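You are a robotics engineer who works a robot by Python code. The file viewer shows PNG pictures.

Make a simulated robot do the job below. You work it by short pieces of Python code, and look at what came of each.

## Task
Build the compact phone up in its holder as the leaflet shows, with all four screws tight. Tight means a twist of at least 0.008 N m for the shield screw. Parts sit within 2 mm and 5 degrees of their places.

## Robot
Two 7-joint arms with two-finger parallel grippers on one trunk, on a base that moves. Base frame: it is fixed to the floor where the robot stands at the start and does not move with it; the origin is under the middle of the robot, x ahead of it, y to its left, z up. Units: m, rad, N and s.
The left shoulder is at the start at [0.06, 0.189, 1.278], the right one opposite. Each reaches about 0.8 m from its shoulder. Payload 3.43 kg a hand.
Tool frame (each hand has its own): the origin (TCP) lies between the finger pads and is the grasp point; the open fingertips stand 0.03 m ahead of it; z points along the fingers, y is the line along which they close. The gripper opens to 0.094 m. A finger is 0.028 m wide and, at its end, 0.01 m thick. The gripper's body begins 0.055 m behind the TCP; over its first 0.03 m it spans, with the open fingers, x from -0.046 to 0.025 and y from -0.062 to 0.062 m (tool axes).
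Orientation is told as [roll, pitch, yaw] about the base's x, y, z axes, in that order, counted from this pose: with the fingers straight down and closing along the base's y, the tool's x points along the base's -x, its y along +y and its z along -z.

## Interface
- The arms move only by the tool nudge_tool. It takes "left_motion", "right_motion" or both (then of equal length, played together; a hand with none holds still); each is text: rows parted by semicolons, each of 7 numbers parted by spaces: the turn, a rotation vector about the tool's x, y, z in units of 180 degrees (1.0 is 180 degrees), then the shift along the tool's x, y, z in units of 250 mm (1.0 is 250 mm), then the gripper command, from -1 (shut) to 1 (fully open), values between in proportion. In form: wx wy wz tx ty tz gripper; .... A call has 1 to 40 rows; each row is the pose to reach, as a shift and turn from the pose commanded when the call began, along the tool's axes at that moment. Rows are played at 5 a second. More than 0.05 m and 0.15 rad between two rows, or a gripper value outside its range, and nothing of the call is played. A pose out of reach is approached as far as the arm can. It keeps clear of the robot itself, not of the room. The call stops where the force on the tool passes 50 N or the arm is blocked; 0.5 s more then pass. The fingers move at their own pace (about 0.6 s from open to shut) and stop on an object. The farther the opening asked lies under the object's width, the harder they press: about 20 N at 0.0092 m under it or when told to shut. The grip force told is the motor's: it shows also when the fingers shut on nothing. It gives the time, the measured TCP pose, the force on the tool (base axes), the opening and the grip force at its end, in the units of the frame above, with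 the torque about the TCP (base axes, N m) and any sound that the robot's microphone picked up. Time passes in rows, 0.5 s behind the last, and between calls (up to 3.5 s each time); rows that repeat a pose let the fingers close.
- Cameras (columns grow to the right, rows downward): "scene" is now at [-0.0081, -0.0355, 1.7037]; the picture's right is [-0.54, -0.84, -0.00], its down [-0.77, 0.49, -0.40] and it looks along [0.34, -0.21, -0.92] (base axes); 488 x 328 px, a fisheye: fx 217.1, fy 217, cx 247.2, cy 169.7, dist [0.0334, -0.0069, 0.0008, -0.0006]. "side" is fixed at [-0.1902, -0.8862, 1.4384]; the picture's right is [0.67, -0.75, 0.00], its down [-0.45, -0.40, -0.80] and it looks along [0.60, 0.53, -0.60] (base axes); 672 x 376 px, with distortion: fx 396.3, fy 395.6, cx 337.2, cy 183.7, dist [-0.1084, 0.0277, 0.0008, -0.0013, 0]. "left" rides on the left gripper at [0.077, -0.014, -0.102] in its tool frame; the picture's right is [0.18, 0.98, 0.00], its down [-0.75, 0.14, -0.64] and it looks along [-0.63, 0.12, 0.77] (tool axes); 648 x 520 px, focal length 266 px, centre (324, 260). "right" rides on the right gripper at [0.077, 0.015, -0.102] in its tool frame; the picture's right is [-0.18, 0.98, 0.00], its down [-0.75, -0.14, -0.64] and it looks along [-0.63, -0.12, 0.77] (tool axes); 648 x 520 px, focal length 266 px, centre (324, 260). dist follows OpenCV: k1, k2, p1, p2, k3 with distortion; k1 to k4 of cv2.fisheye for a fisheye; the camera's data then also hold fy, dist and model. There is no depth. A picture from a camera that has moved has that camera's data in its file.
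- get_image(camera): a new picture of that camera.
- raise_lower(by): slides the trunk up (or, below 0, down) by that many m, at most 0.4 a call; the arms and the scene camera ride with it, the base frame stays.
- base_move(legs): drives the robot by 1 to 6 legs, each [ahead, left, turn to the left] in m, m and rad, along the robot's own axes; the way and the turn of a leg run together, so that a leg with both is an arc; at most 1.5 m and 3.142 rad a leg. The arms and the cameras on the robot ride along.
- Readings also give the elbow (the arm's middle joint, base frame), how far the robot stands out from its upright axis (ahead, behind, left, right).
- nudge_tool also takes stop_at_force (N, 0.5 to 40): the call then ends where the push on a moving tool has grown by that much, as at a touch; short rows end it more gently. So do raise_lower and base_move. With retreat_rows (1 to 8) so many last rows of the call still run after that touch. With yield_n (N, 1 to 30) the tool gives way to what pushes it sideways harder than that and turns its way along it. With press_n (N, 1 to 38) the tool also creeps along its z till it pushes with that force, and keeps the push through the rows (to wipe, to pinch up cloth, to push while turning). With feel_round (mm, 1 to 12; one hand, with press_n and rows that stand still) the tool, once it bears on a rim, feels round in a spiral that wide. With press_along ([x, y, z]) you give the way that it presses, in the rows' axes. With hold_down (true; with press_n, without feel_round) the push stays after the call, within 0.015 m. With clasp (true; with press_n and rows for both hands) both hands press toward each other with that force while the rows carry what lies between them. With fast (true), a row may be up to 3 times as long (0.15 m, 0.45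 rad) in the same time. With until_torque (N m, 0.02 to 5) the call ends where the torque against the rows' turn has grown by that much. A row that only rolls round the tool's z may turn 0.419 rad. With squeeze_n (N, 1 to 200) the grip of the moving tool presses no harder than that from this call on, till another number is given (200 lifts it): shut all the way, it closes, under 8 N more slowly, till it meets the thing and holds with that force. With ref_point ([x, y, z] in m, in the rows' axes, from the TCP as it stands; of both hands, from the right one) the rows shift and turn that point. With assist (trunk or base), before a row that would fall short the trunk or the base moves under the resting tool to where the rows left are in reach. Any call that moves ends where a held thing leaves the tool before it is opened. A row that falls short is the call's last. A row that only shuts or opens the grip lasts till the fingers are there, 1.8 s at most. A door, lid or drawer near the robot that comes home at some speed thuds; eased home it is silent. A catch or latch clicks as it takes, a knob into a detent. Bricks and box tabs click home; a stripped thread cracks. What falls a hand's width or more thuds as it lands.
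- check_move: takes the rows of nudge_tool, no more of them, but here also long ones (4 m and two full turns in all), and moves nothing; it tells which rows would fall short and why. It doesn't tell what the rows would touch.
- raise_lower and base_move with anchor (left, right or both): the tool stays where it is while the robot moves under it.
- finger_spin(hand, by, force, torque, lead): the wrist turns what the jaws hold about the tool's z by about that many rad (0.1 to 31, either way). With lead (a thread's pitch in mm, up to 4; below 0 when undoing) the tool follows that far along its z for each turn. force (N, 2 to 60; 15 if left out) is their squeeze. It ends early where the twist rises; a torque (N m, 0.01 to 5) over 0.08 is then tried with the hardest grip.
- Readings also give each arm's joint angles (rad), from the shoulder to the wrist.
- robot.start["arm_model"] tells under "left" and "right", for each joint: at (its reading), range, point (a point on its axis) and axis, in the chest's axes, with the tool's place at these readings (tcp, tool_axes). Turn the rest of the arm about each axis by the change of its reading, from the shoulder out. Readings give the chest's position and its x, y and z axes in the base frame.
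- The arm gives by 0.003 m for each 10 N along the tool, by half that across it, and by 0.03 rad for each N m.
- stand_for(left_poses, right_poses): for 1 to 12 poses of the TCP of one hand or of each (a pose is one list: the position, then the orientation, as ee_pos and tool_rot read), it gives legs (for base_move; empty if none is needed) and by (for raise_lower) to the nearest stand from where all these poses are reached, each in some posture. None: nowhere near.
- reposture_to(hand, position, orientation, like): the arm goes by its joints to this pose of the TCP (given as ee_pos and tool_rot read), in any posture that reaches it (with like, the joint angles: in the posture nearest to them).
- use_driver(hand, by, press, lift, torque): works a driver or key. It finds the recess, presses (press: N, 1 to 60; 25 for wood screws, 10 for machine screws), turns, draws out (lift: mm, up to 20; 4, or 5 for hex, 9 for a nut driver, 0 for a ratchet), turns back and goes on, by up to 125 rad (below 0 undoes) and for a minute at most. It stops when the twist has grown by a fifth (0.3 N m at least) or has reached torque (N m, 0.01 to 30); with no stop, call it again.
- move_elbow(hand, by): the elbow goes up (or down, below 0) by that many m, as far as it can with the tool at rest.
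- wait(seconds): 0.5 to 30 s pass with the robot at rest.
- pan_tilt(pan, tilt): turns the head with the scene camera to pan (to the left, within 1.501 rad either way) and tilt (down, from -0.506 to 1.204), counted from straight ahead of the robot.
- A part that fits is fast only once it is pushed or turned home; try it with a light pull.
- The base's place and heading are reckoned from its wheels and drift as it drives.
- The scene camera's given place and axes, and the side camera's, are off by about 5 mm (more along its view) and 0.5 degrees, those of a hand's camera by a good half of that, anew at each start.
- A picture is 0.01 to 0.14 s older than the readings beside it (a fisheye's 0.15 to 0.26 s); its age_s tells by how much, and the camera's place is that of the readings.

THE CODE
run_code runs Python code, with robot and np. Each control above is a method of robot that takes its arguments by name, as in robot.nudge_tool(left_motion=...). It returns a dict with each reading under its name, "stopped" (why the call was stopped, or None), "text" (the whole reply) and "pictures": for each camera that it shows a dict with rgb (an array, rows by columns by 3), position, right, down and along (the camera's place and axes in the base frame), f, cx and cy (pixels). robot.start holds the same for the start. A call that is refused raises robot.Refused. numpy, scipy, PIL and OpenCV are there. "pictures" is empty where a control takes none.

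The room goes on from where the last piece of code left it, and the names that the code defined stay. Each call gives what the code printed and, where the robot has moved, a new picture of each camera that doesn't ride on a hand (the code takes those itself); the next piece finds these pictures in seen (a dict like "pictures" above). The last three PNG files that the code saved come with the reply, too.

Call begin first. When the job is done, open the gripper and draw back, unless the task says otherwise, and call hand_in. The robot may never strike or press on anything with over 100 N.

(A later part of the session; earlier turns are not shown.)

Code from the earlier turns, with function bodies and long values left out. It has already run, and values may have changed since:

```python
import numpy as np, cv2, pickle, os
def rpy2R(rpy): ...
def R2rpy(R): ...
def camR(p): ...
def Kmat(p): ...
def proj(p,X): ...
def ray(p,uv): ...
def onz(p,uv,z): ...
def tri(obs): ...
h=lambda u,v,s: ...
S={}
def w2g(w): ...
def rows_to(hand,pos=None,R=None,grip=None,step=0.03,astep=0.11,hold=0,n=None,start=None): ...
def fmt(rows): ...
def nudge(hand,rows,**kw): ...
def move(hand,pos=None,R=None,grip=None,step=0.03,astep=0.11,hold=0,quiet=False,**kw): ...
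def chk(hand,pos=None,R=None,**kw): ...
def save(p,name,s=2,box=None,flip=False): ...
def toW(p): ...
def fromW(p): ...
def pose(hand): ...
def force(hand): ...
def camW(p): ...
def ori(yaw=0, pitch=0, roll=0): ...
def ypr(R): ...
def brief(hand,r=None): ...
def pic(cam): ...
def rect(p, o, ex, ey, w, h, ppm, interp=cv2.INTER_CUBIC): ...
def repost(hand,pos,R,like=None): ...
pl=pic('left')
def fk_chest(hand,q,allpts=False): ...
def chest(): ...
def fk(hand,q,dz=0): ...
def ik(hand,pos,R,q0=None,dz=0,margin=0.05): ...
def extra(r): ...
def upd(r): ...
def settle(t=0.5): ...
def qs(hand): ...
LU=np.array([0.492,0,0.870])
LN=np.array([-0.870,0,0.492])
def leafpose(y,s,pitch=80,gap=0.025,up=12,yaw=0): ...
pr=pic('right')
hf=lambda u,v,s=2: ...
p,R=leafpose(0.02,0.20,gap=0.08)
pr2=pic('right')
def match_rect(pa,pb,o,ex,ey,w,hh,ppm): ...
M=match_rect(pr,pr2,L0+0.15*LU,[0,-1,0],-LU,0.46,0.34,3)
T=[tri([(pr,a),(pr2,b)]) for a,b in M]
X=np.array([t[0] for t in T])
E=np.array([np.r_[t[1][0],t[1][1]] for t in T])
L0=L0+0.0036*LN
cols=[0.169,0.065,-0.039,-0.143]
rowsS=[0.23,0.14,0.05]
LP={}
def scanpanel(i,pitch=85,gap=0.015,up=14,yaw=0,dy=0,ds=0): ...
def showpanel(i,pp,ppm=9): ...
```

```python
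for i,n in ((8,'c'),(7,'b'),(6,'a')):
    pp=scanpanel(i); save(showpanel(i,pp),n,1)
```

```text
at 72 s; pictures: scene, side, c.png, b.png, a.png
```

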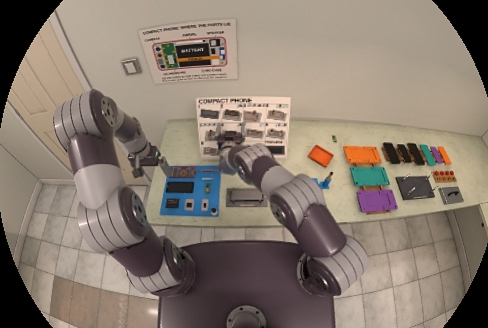

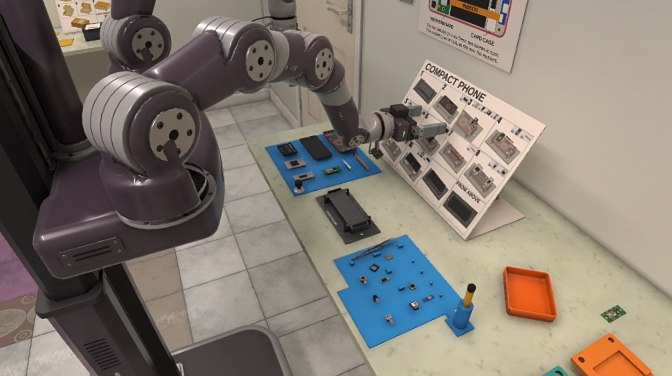

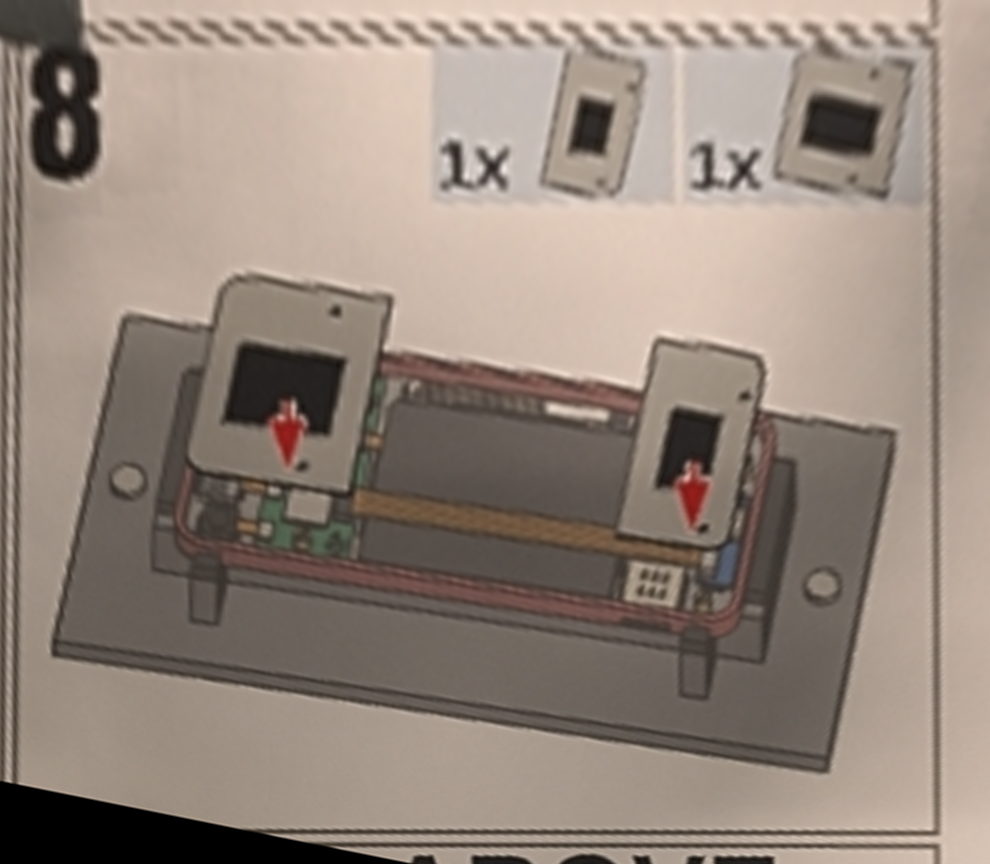

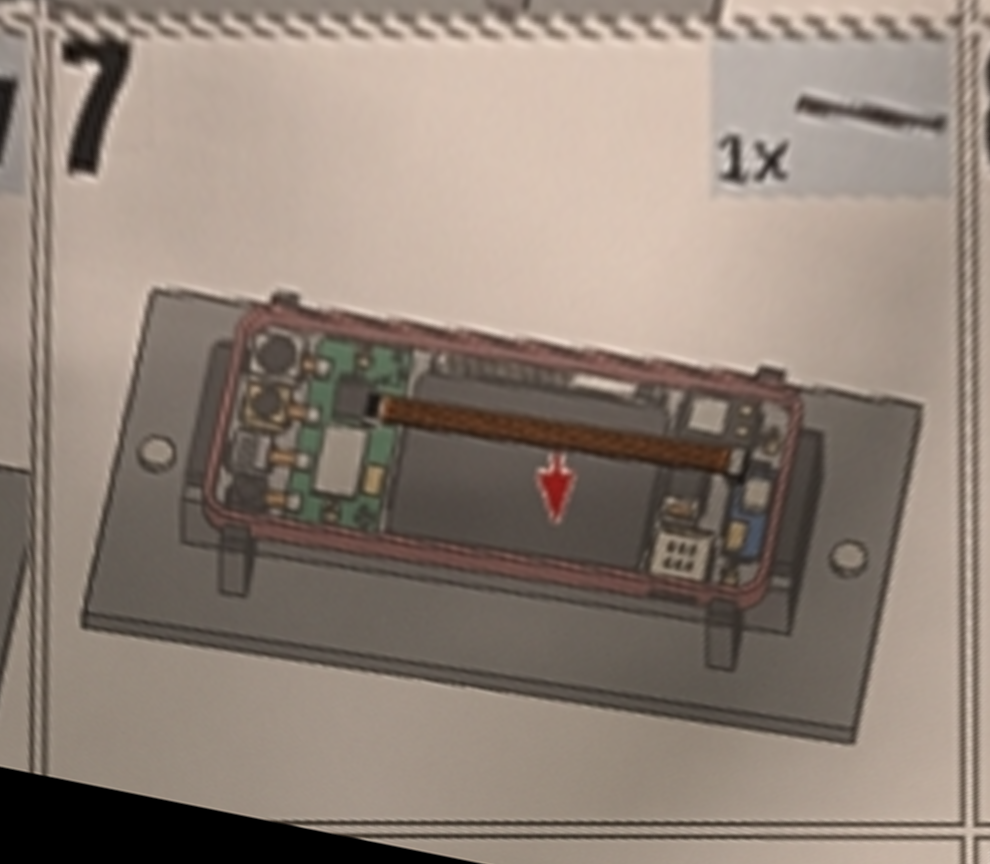

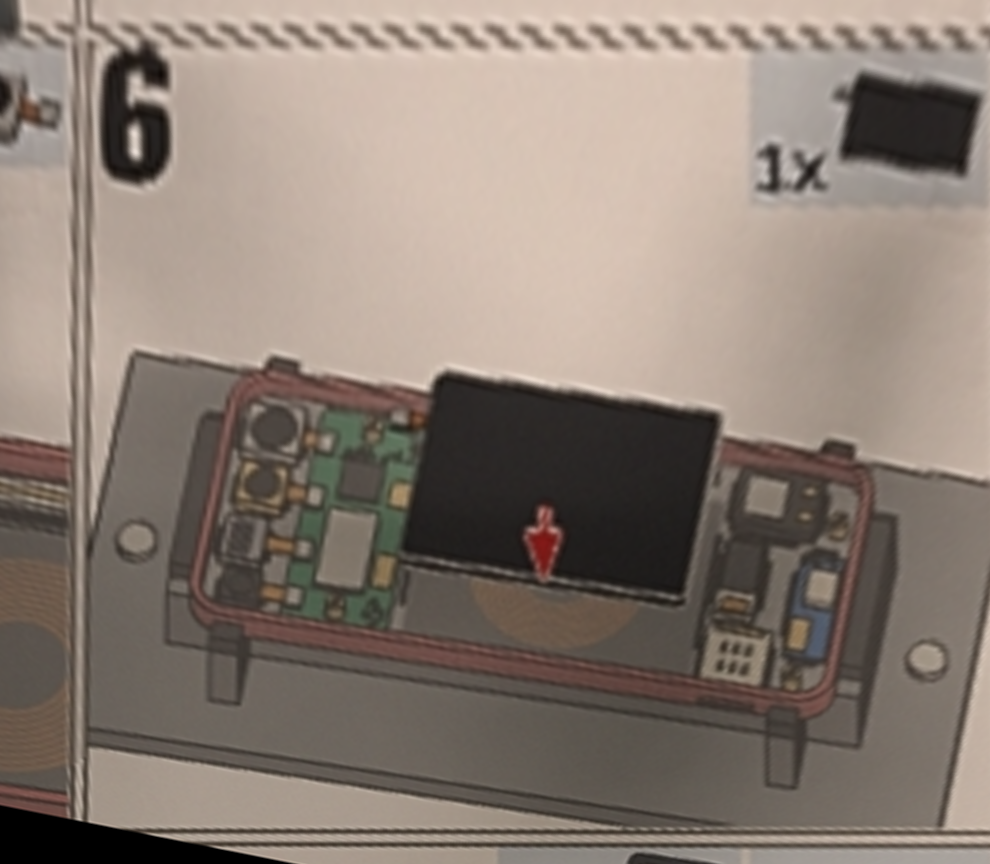

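```python
pp=scanpanel(5,yaw=12,pitch=82); 
if pp: save(showpanel(5,pp),'a',1)
pp=scanpanel(9,yaw=12,pitch=68); 
if pp: save(showpanel(9,pp),'b',1)
pp=scanpanel(10,pitch=68); 
if pp: save(showpanel(10,pp),'c',1)
```

```text
skip 9 3.901453753239498e-05 [0.4941 0.1518 0.8704]
skip 10 5.564306648578023e-05 [0.505  0.0798 0.8689]
at 76 s; pictures: scene, side, a.png
```

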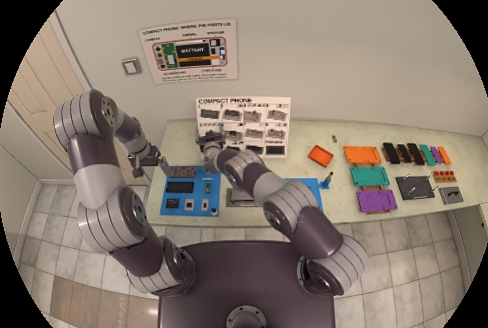

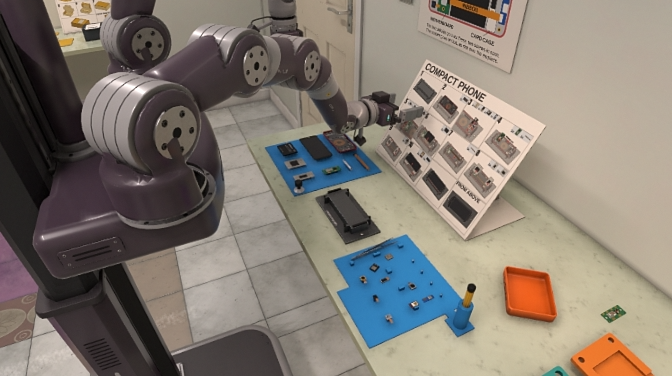

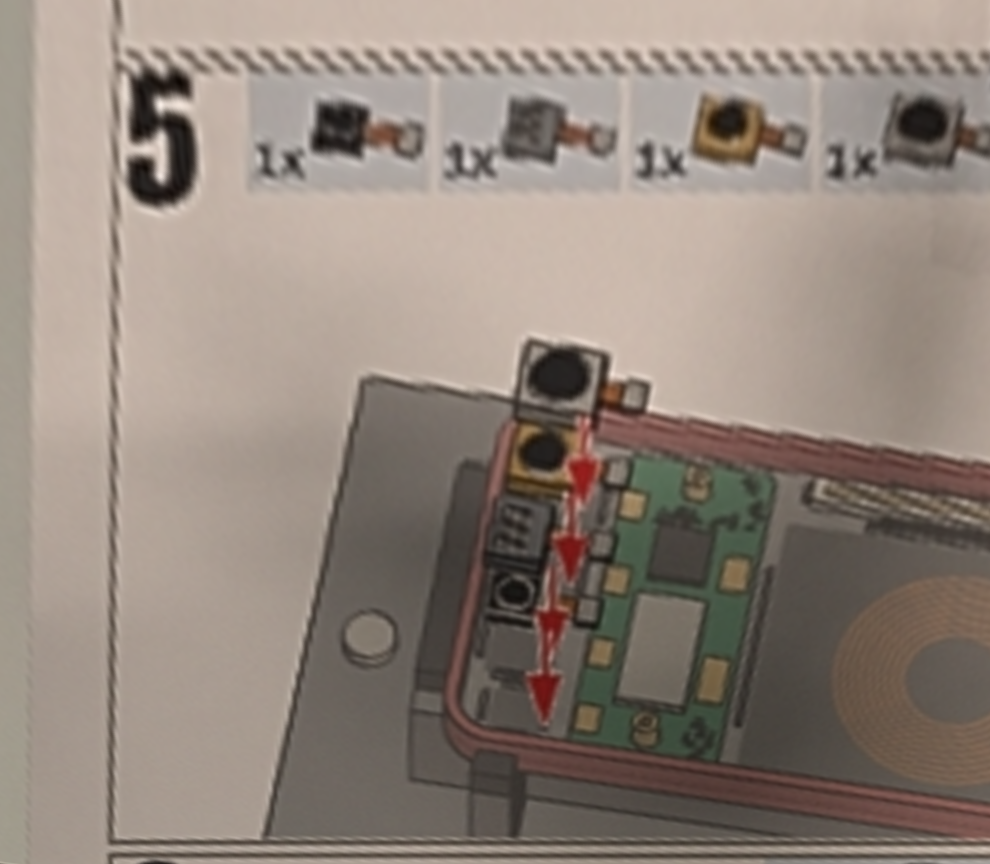

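```python
pp=scanpanel(9,yaw=12,pitch=56,up=14); 
if pp: save(showpanel(9,pp),'a',1)
pp=scanpanel(10,pitch=58,yaw=5); 
if pp: save(showpanel(10,pp),'b',1)
pp=scanpanel(11,pitch=58,dy=-0.04); 
if pp: save(np.hstack([showpanel(11,pp,7),showpanel(12,pp,7)]),'c',1)
print(qs('right'))
```

```text
[-0.265  1.098  0.471  1.269  0.337 -0.723 -0.113]
at 92 s; pictures: scene, side, a.png, b.png, c.png
```

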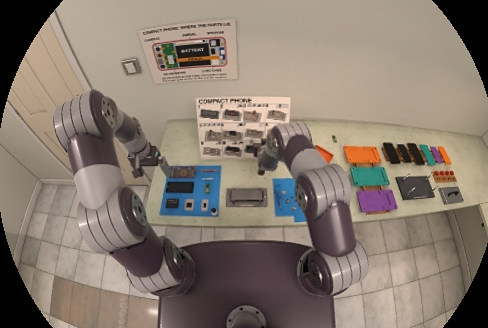

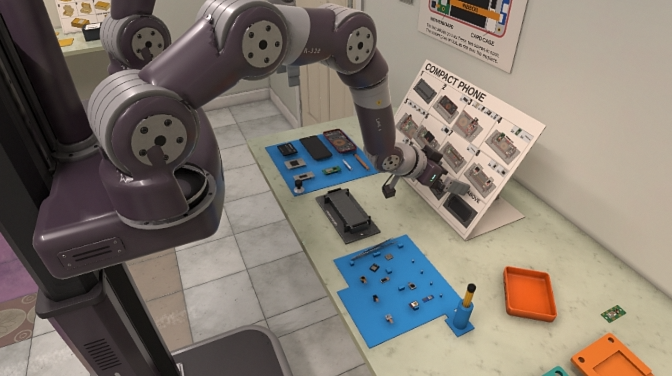

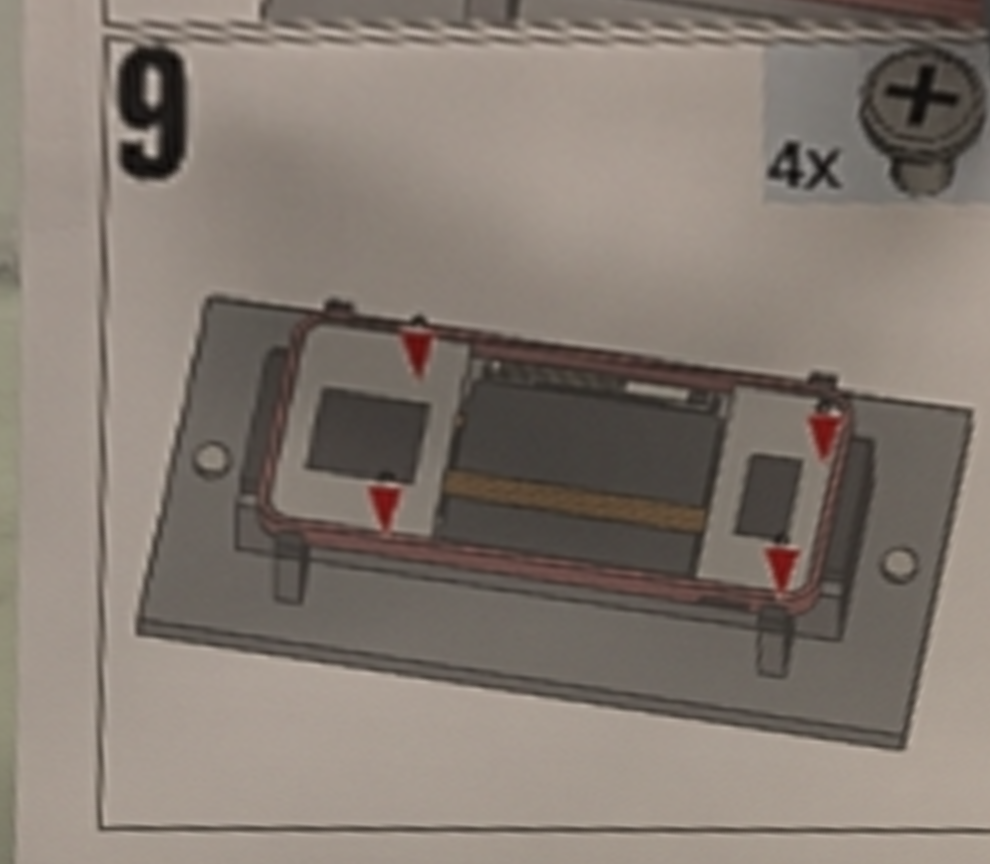

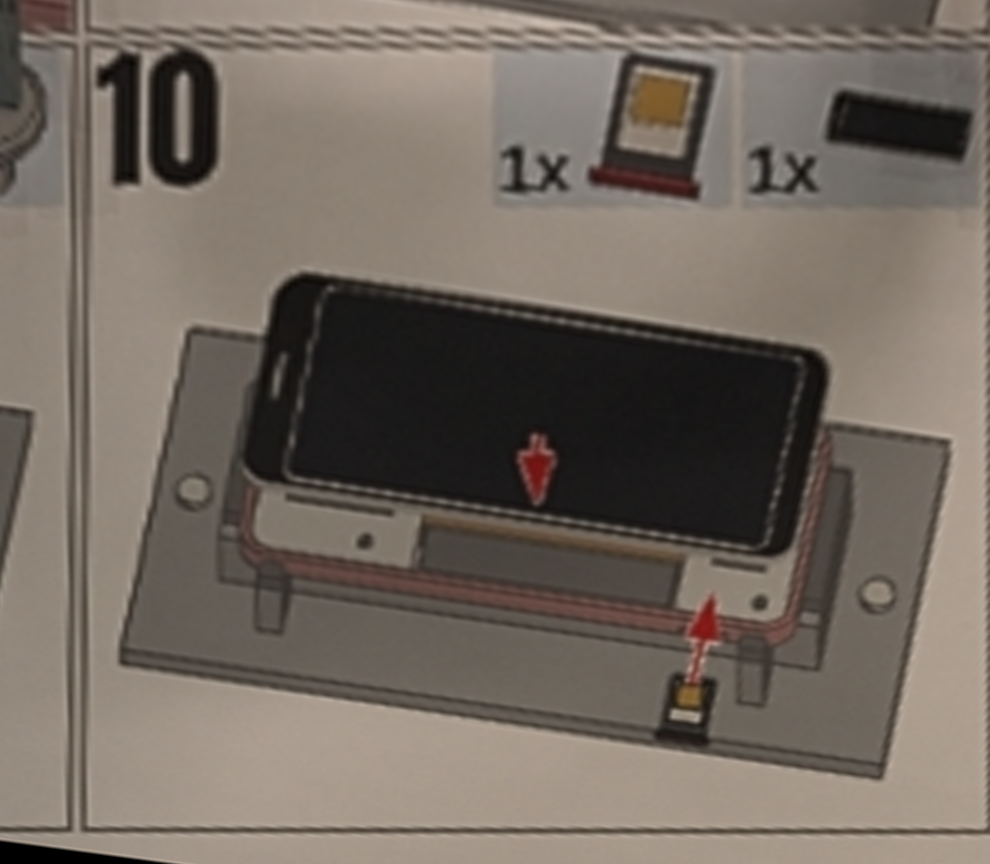

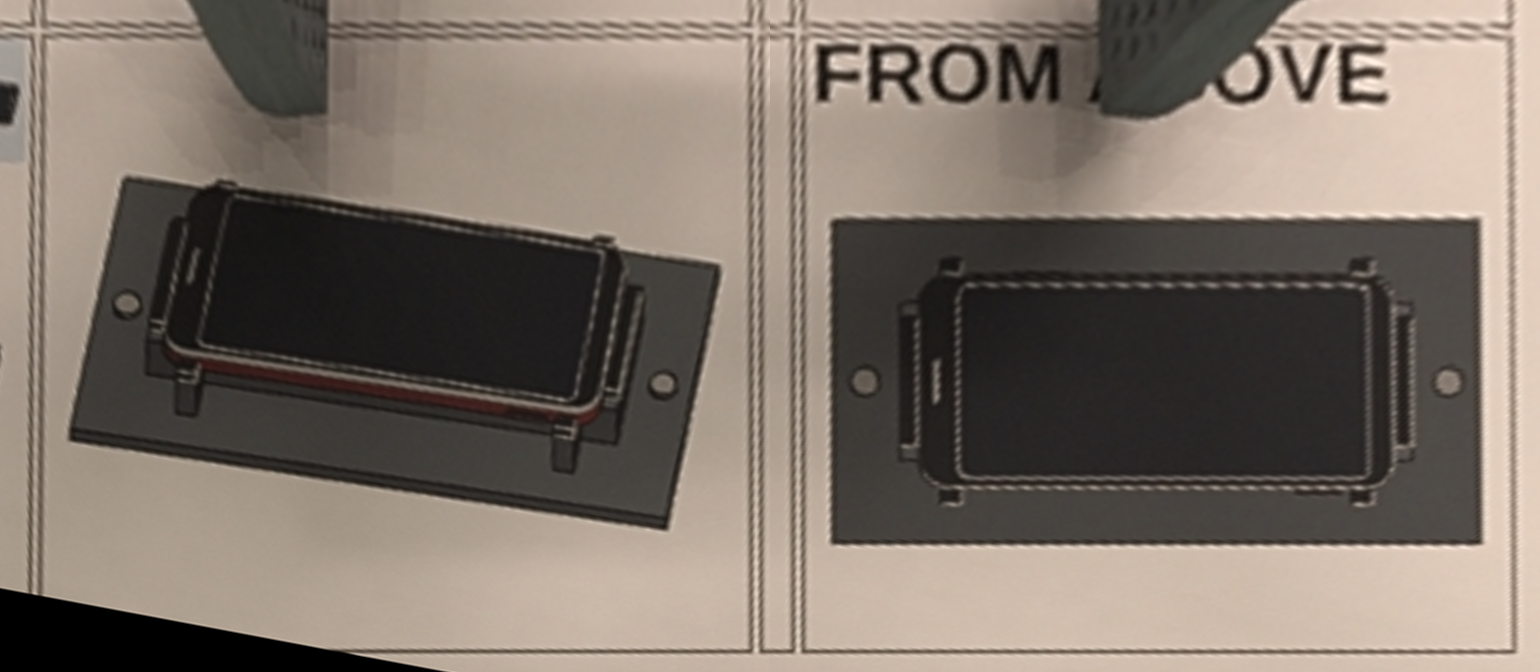

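```python
p,R=pose('right'); move('right',p+[-0.06,0,0.08])
q,e1,e2=ik('right',np.array([0.45,-0.23,0.97]),ori(0,0),[0,0.6,0.4,1.8,0,0.3,0]); print(q,e1)
repost('right',[0.45,-0.23,0.97],ori(0,0),q); settle(1.0); print(qs('right'))
pr=pic('right'); save(pr,'a',2,flip=True)
def top(p,x,y,z,w,hh,ppm): return rect(p,[x,y,z],[0,-1,0],[-1,0,0],w,hh,ppm)
save(top(pr,0.45,-0.26,0.803,0.36,0.28,4),'b',1)
```

```text
right p [ 0.5727 -0.0797  0.9848] ypr [-0.   58.04  0.23] F [-0.1  0.3  0.6] w 0.0939 gf 0.1 stop None
[ 0.1114  0.6595  0.3484  1.7049  0.0065  0.4284 -0.1194] 4.386723262609972e-05
right p [ 0.4508 -0.2304  0.9709] ypr [ 0.   -0.11 -0.11] F [0.1 0.  0.4] w 0.0939 gf 0.0 stop None
[ 0.106  0.651  0.349  1.71  -0.005  0.431 -0.101]
at 96 s; pictures: scene, side, a.png, b.png
```

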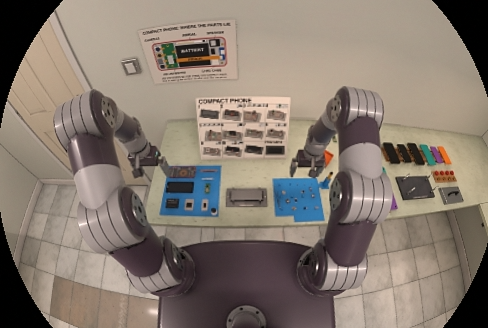

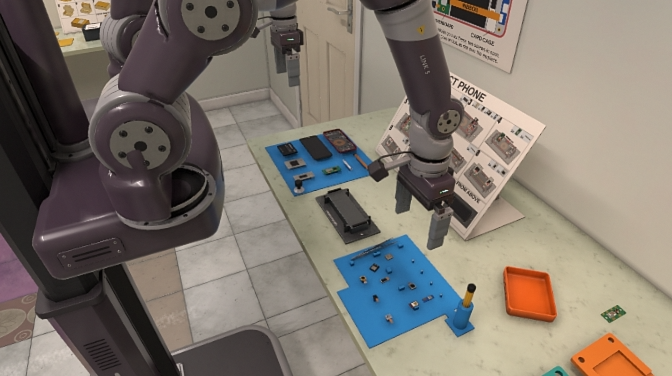

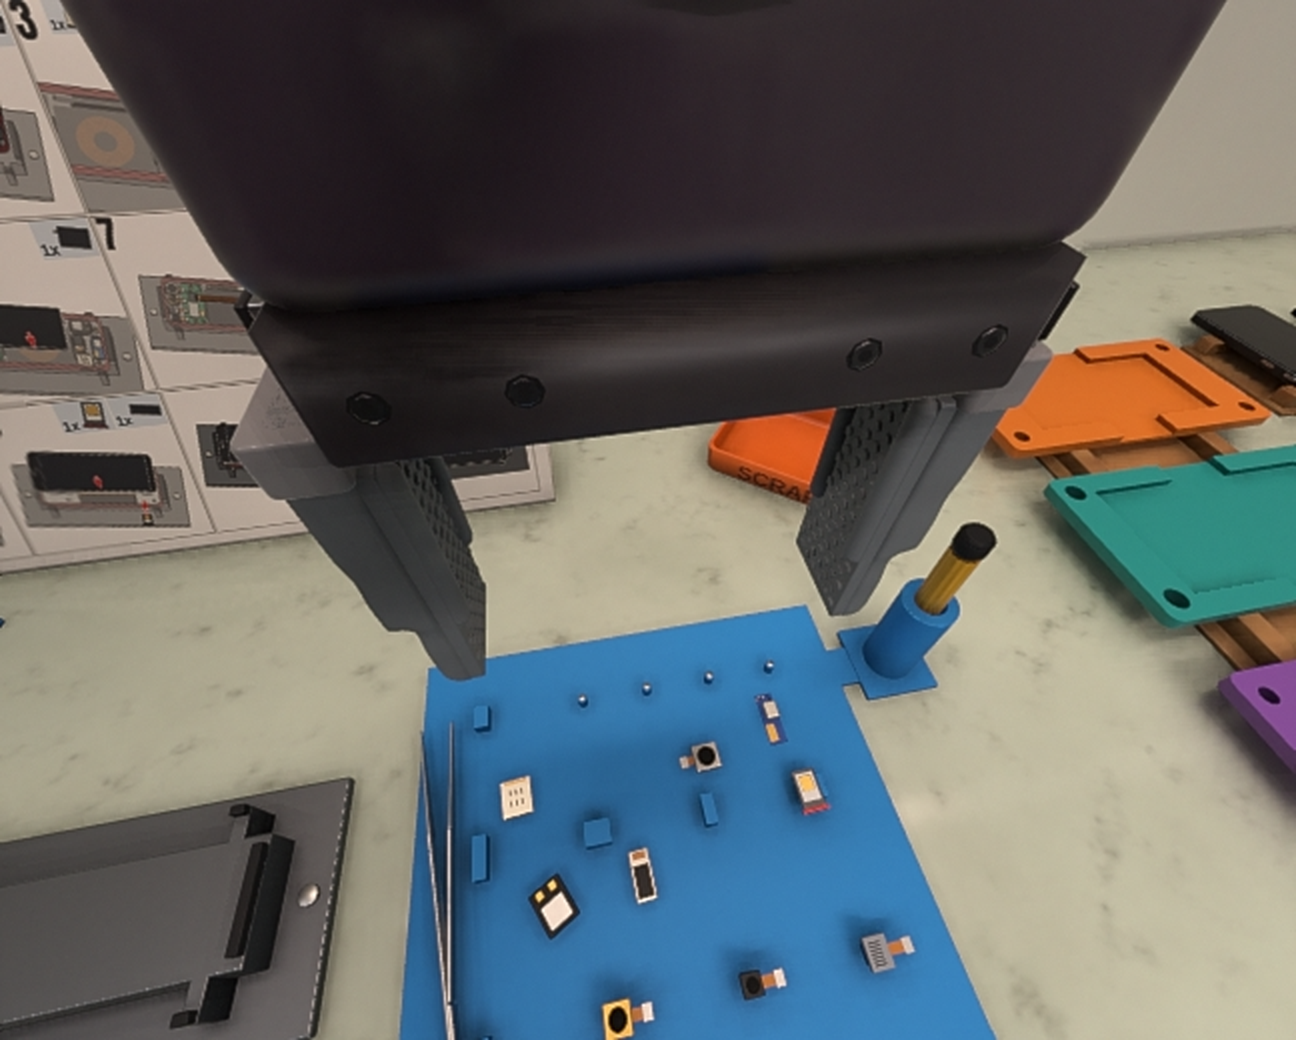

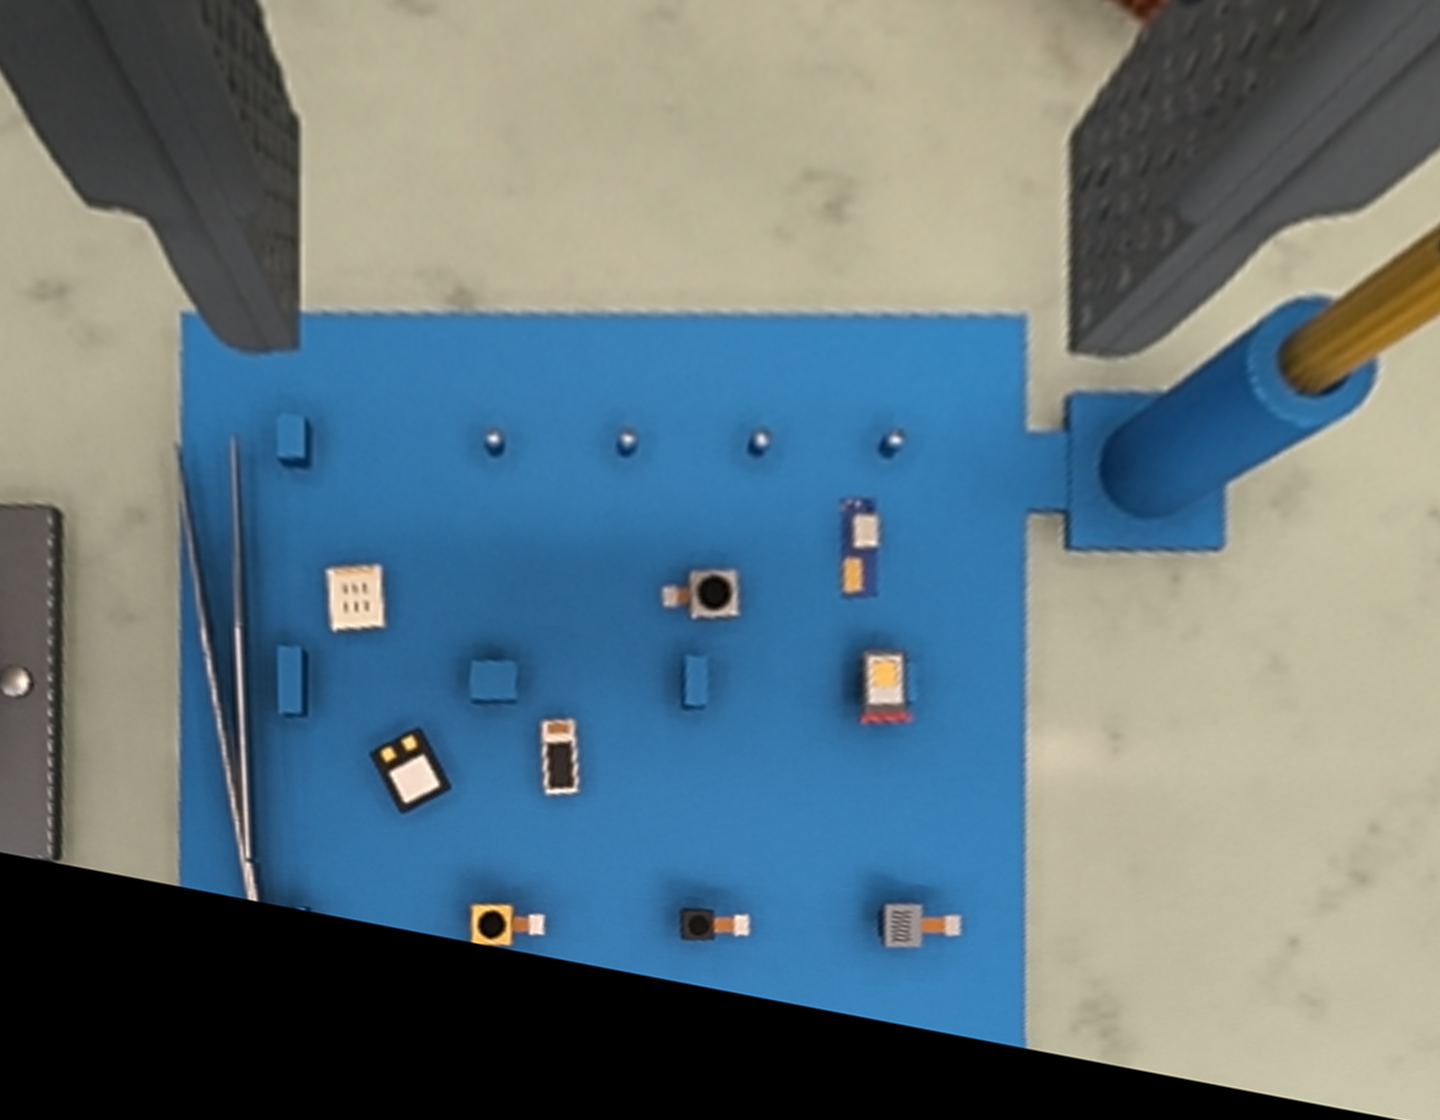

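```python
DB=[]
def snap(hand,t=0.6,tag=''):
    if t: settle(t)
    p=pic(hand); p['tag']=tag; p['time']=S['time']; p['q']=qs(hand); DB.append(p); return p
move('right',[0.41,-0.17,0.885],ori(0,-10)); a=snap('right',tag='matR')
move('right',[0.47,-0.17,0.885],ori(0,-10)); b=snap('right',tag='matR')
move('right',[0.44,-0.17,0.90],ori(50,0)); move('right',[0.41,-0.13,0.885],ori(90,10)); c=snap('right',tag='matR')
save(a,'a',2,flip=True); save(b,'b',2,flip=True); save(c,'c',2,flip=True)
```

```text
right p [ 0.4108 -0.1684  0.8834] ypr [  0.17 -10.03   0.11] F [-0.2 -0.1  0.5] w 0.0939 gf 0.1 stop None
right p [ 0.4672 -0.1723  0.8865] ypr [  0.17 -10.03   0.11] F [0.1 0.1 0.3] w 0.0939 gf 0.1 stop None
right p [ 0.4428 -0.1682  0.9006] ypr [49.9   0.11  0.11] F [ 0.2 -0.6  0.4] w 0.0939 gf 0.1 stop None
right p [ 0.4106 -0.1301  0.8842] ypr [90.01  9.63 -0.06] F [-1.1 -0.8 -0.6] w 0.0939 gf 0.0 stop None
at 105 s; pictures: scene, side, a.png, b.png, c.png
```

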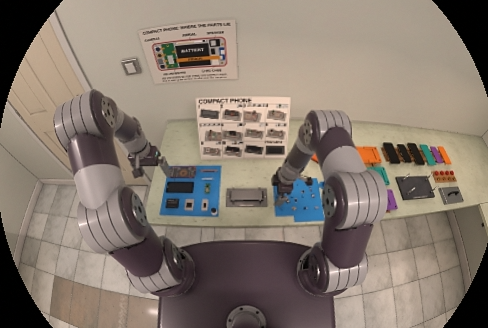

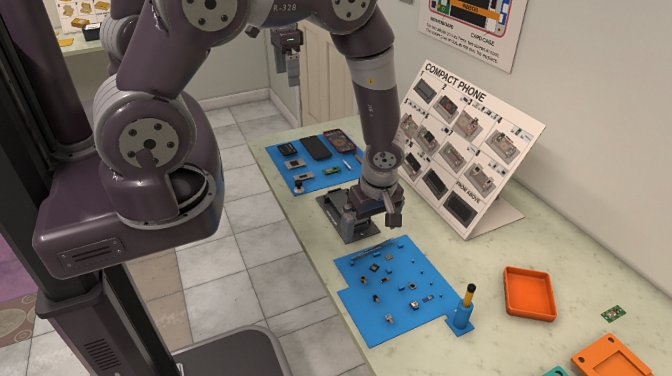

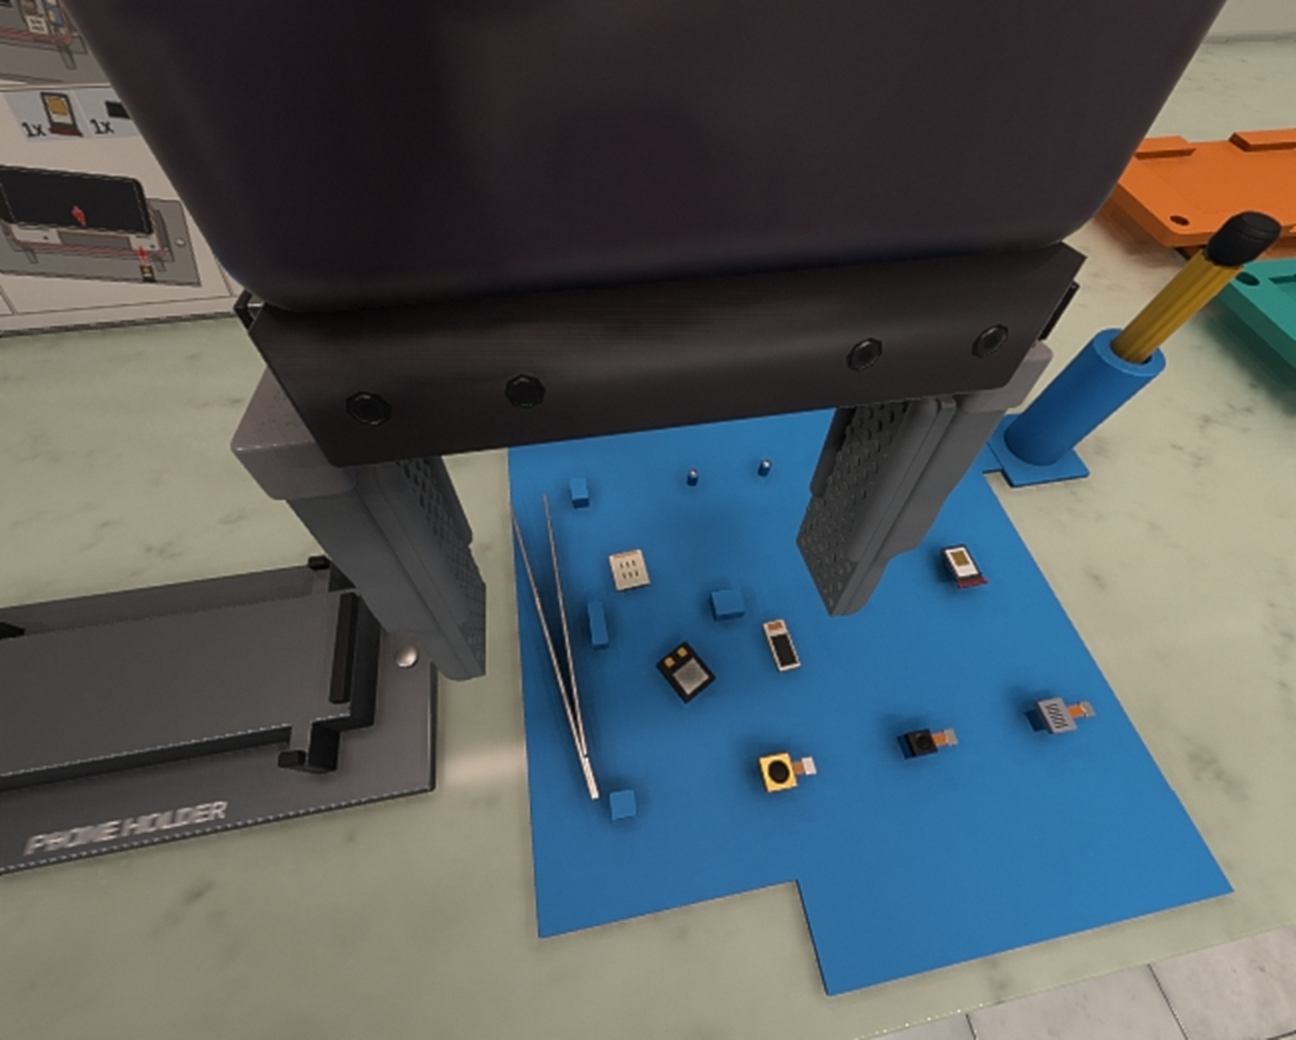

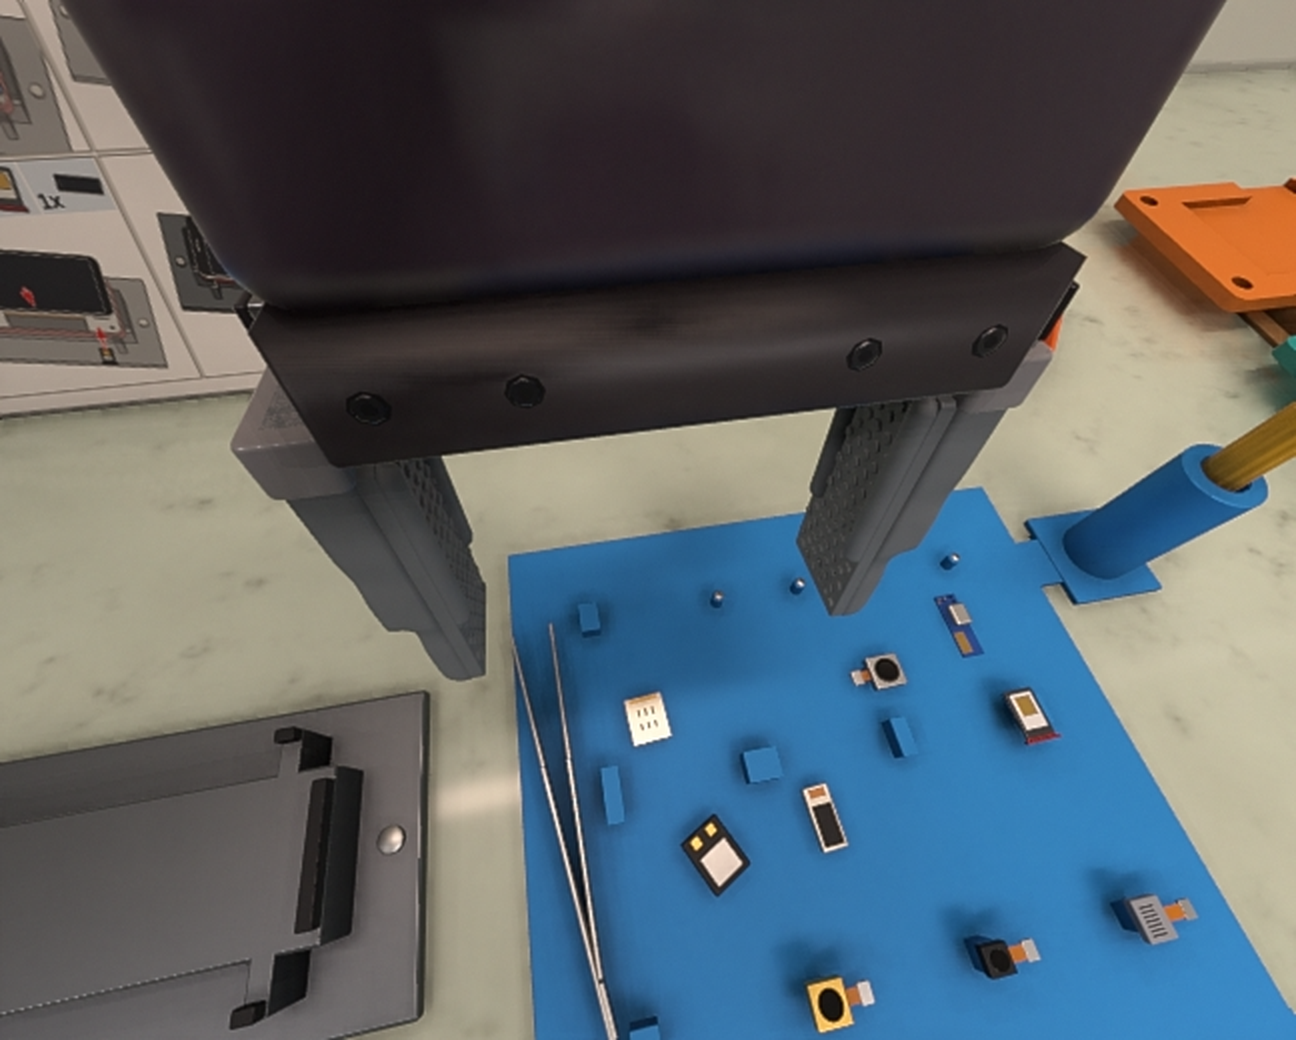

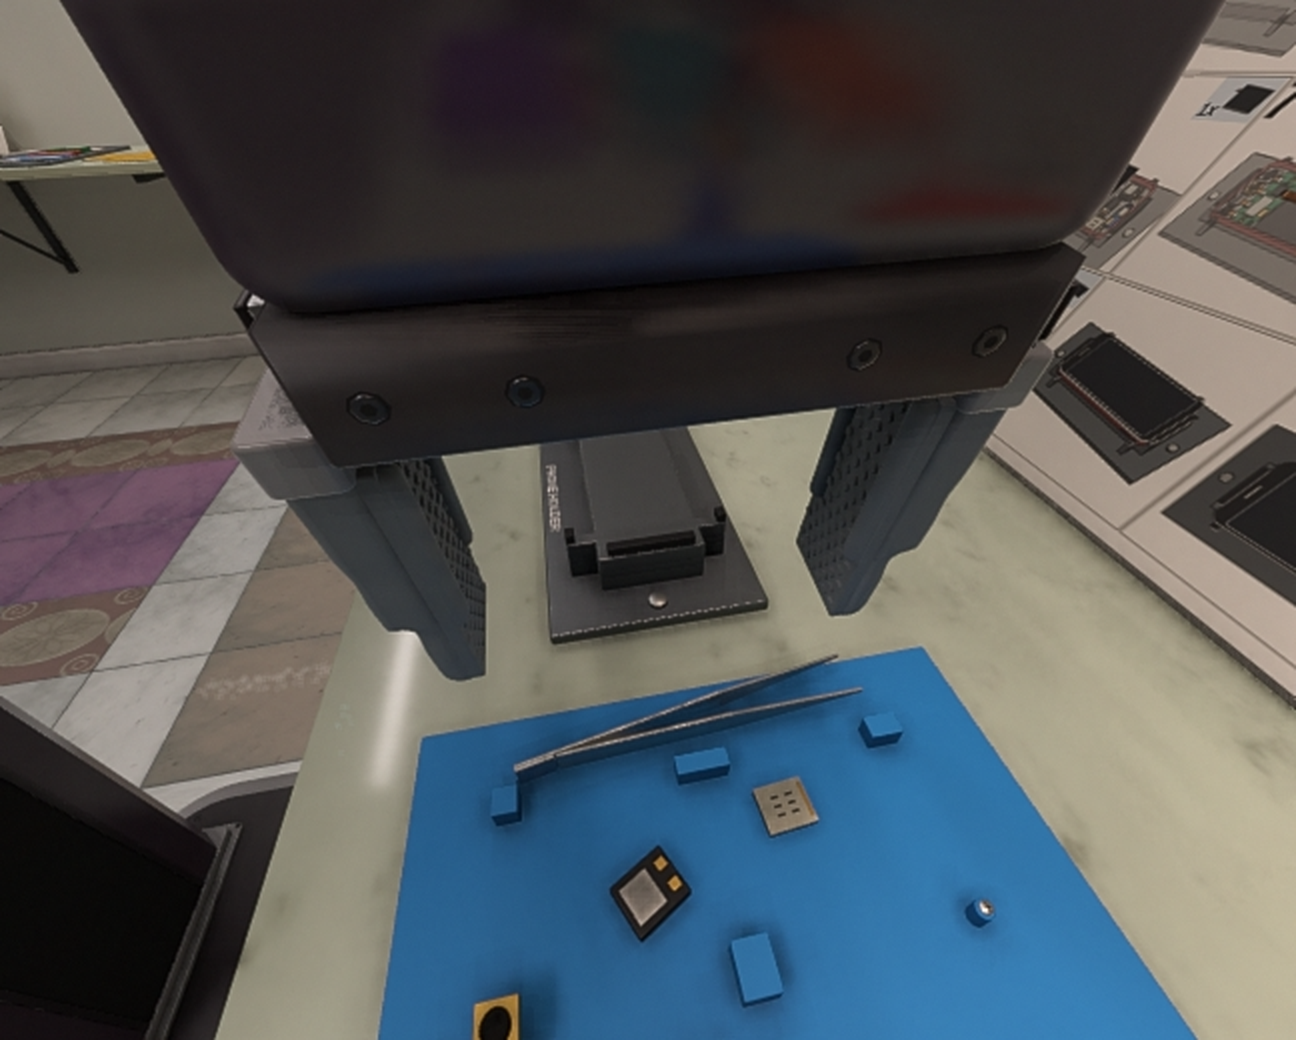

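```python
move('right',[0.42,-0.05,0.90],ori(45,0)); a0=snap('right',tag='holder')
move('right',[0.42,-0.01,0.885],ori(0,0)); a=snap('right',tag='holder')
move('right',[0.42,-0.1,0.95],ori(0,0))
move('left',[0.42,0.2,0.90],ori(0,-8)); b=snap('left',tag='matL')
move('left',[0.53,0.24,0.89],ori(0,0)); c=snap('left',tag='matL')
save(a,'a',2,flip=True); save(b,'b',2,flip=True); save(c,'c',2,flip=True)
```

```text
right p [ 0.4195 -0.0506  0.9008] ypr [45.03 -0.11  0.11] F [-0.4 -0.3  0. ] w 0.0939 gf 0.0 stop None
right p [ 0.4198 -0.0086  0.8844] ypr [ 0.06  0.57 -0.06] F [-0.3 -0.   0. ] w 0.0939 gf 0.0 stop None
right p [ 0.4225 -0.0996  0.9488] ypr [ 0.17 -0.11  0.46] F [-0.  -0.2 -0.6] w 0.0939 gf 0.1 stop None
left p [0.4206 0.2015 0.8986] ypr [ 0.23 -7.96  0.11] F [0.2 0.6 0. ] w 0.094 gf 0.0 stop None
left p [0.5297 0.2406 0.8876] ypr [-0.23 -0.11 -0.23] F [0.8 0.8 0.7] w 0.094 gf 0.1 stop None
at 118 s; pictures: scene, side, a.png, b.png, c.png
```

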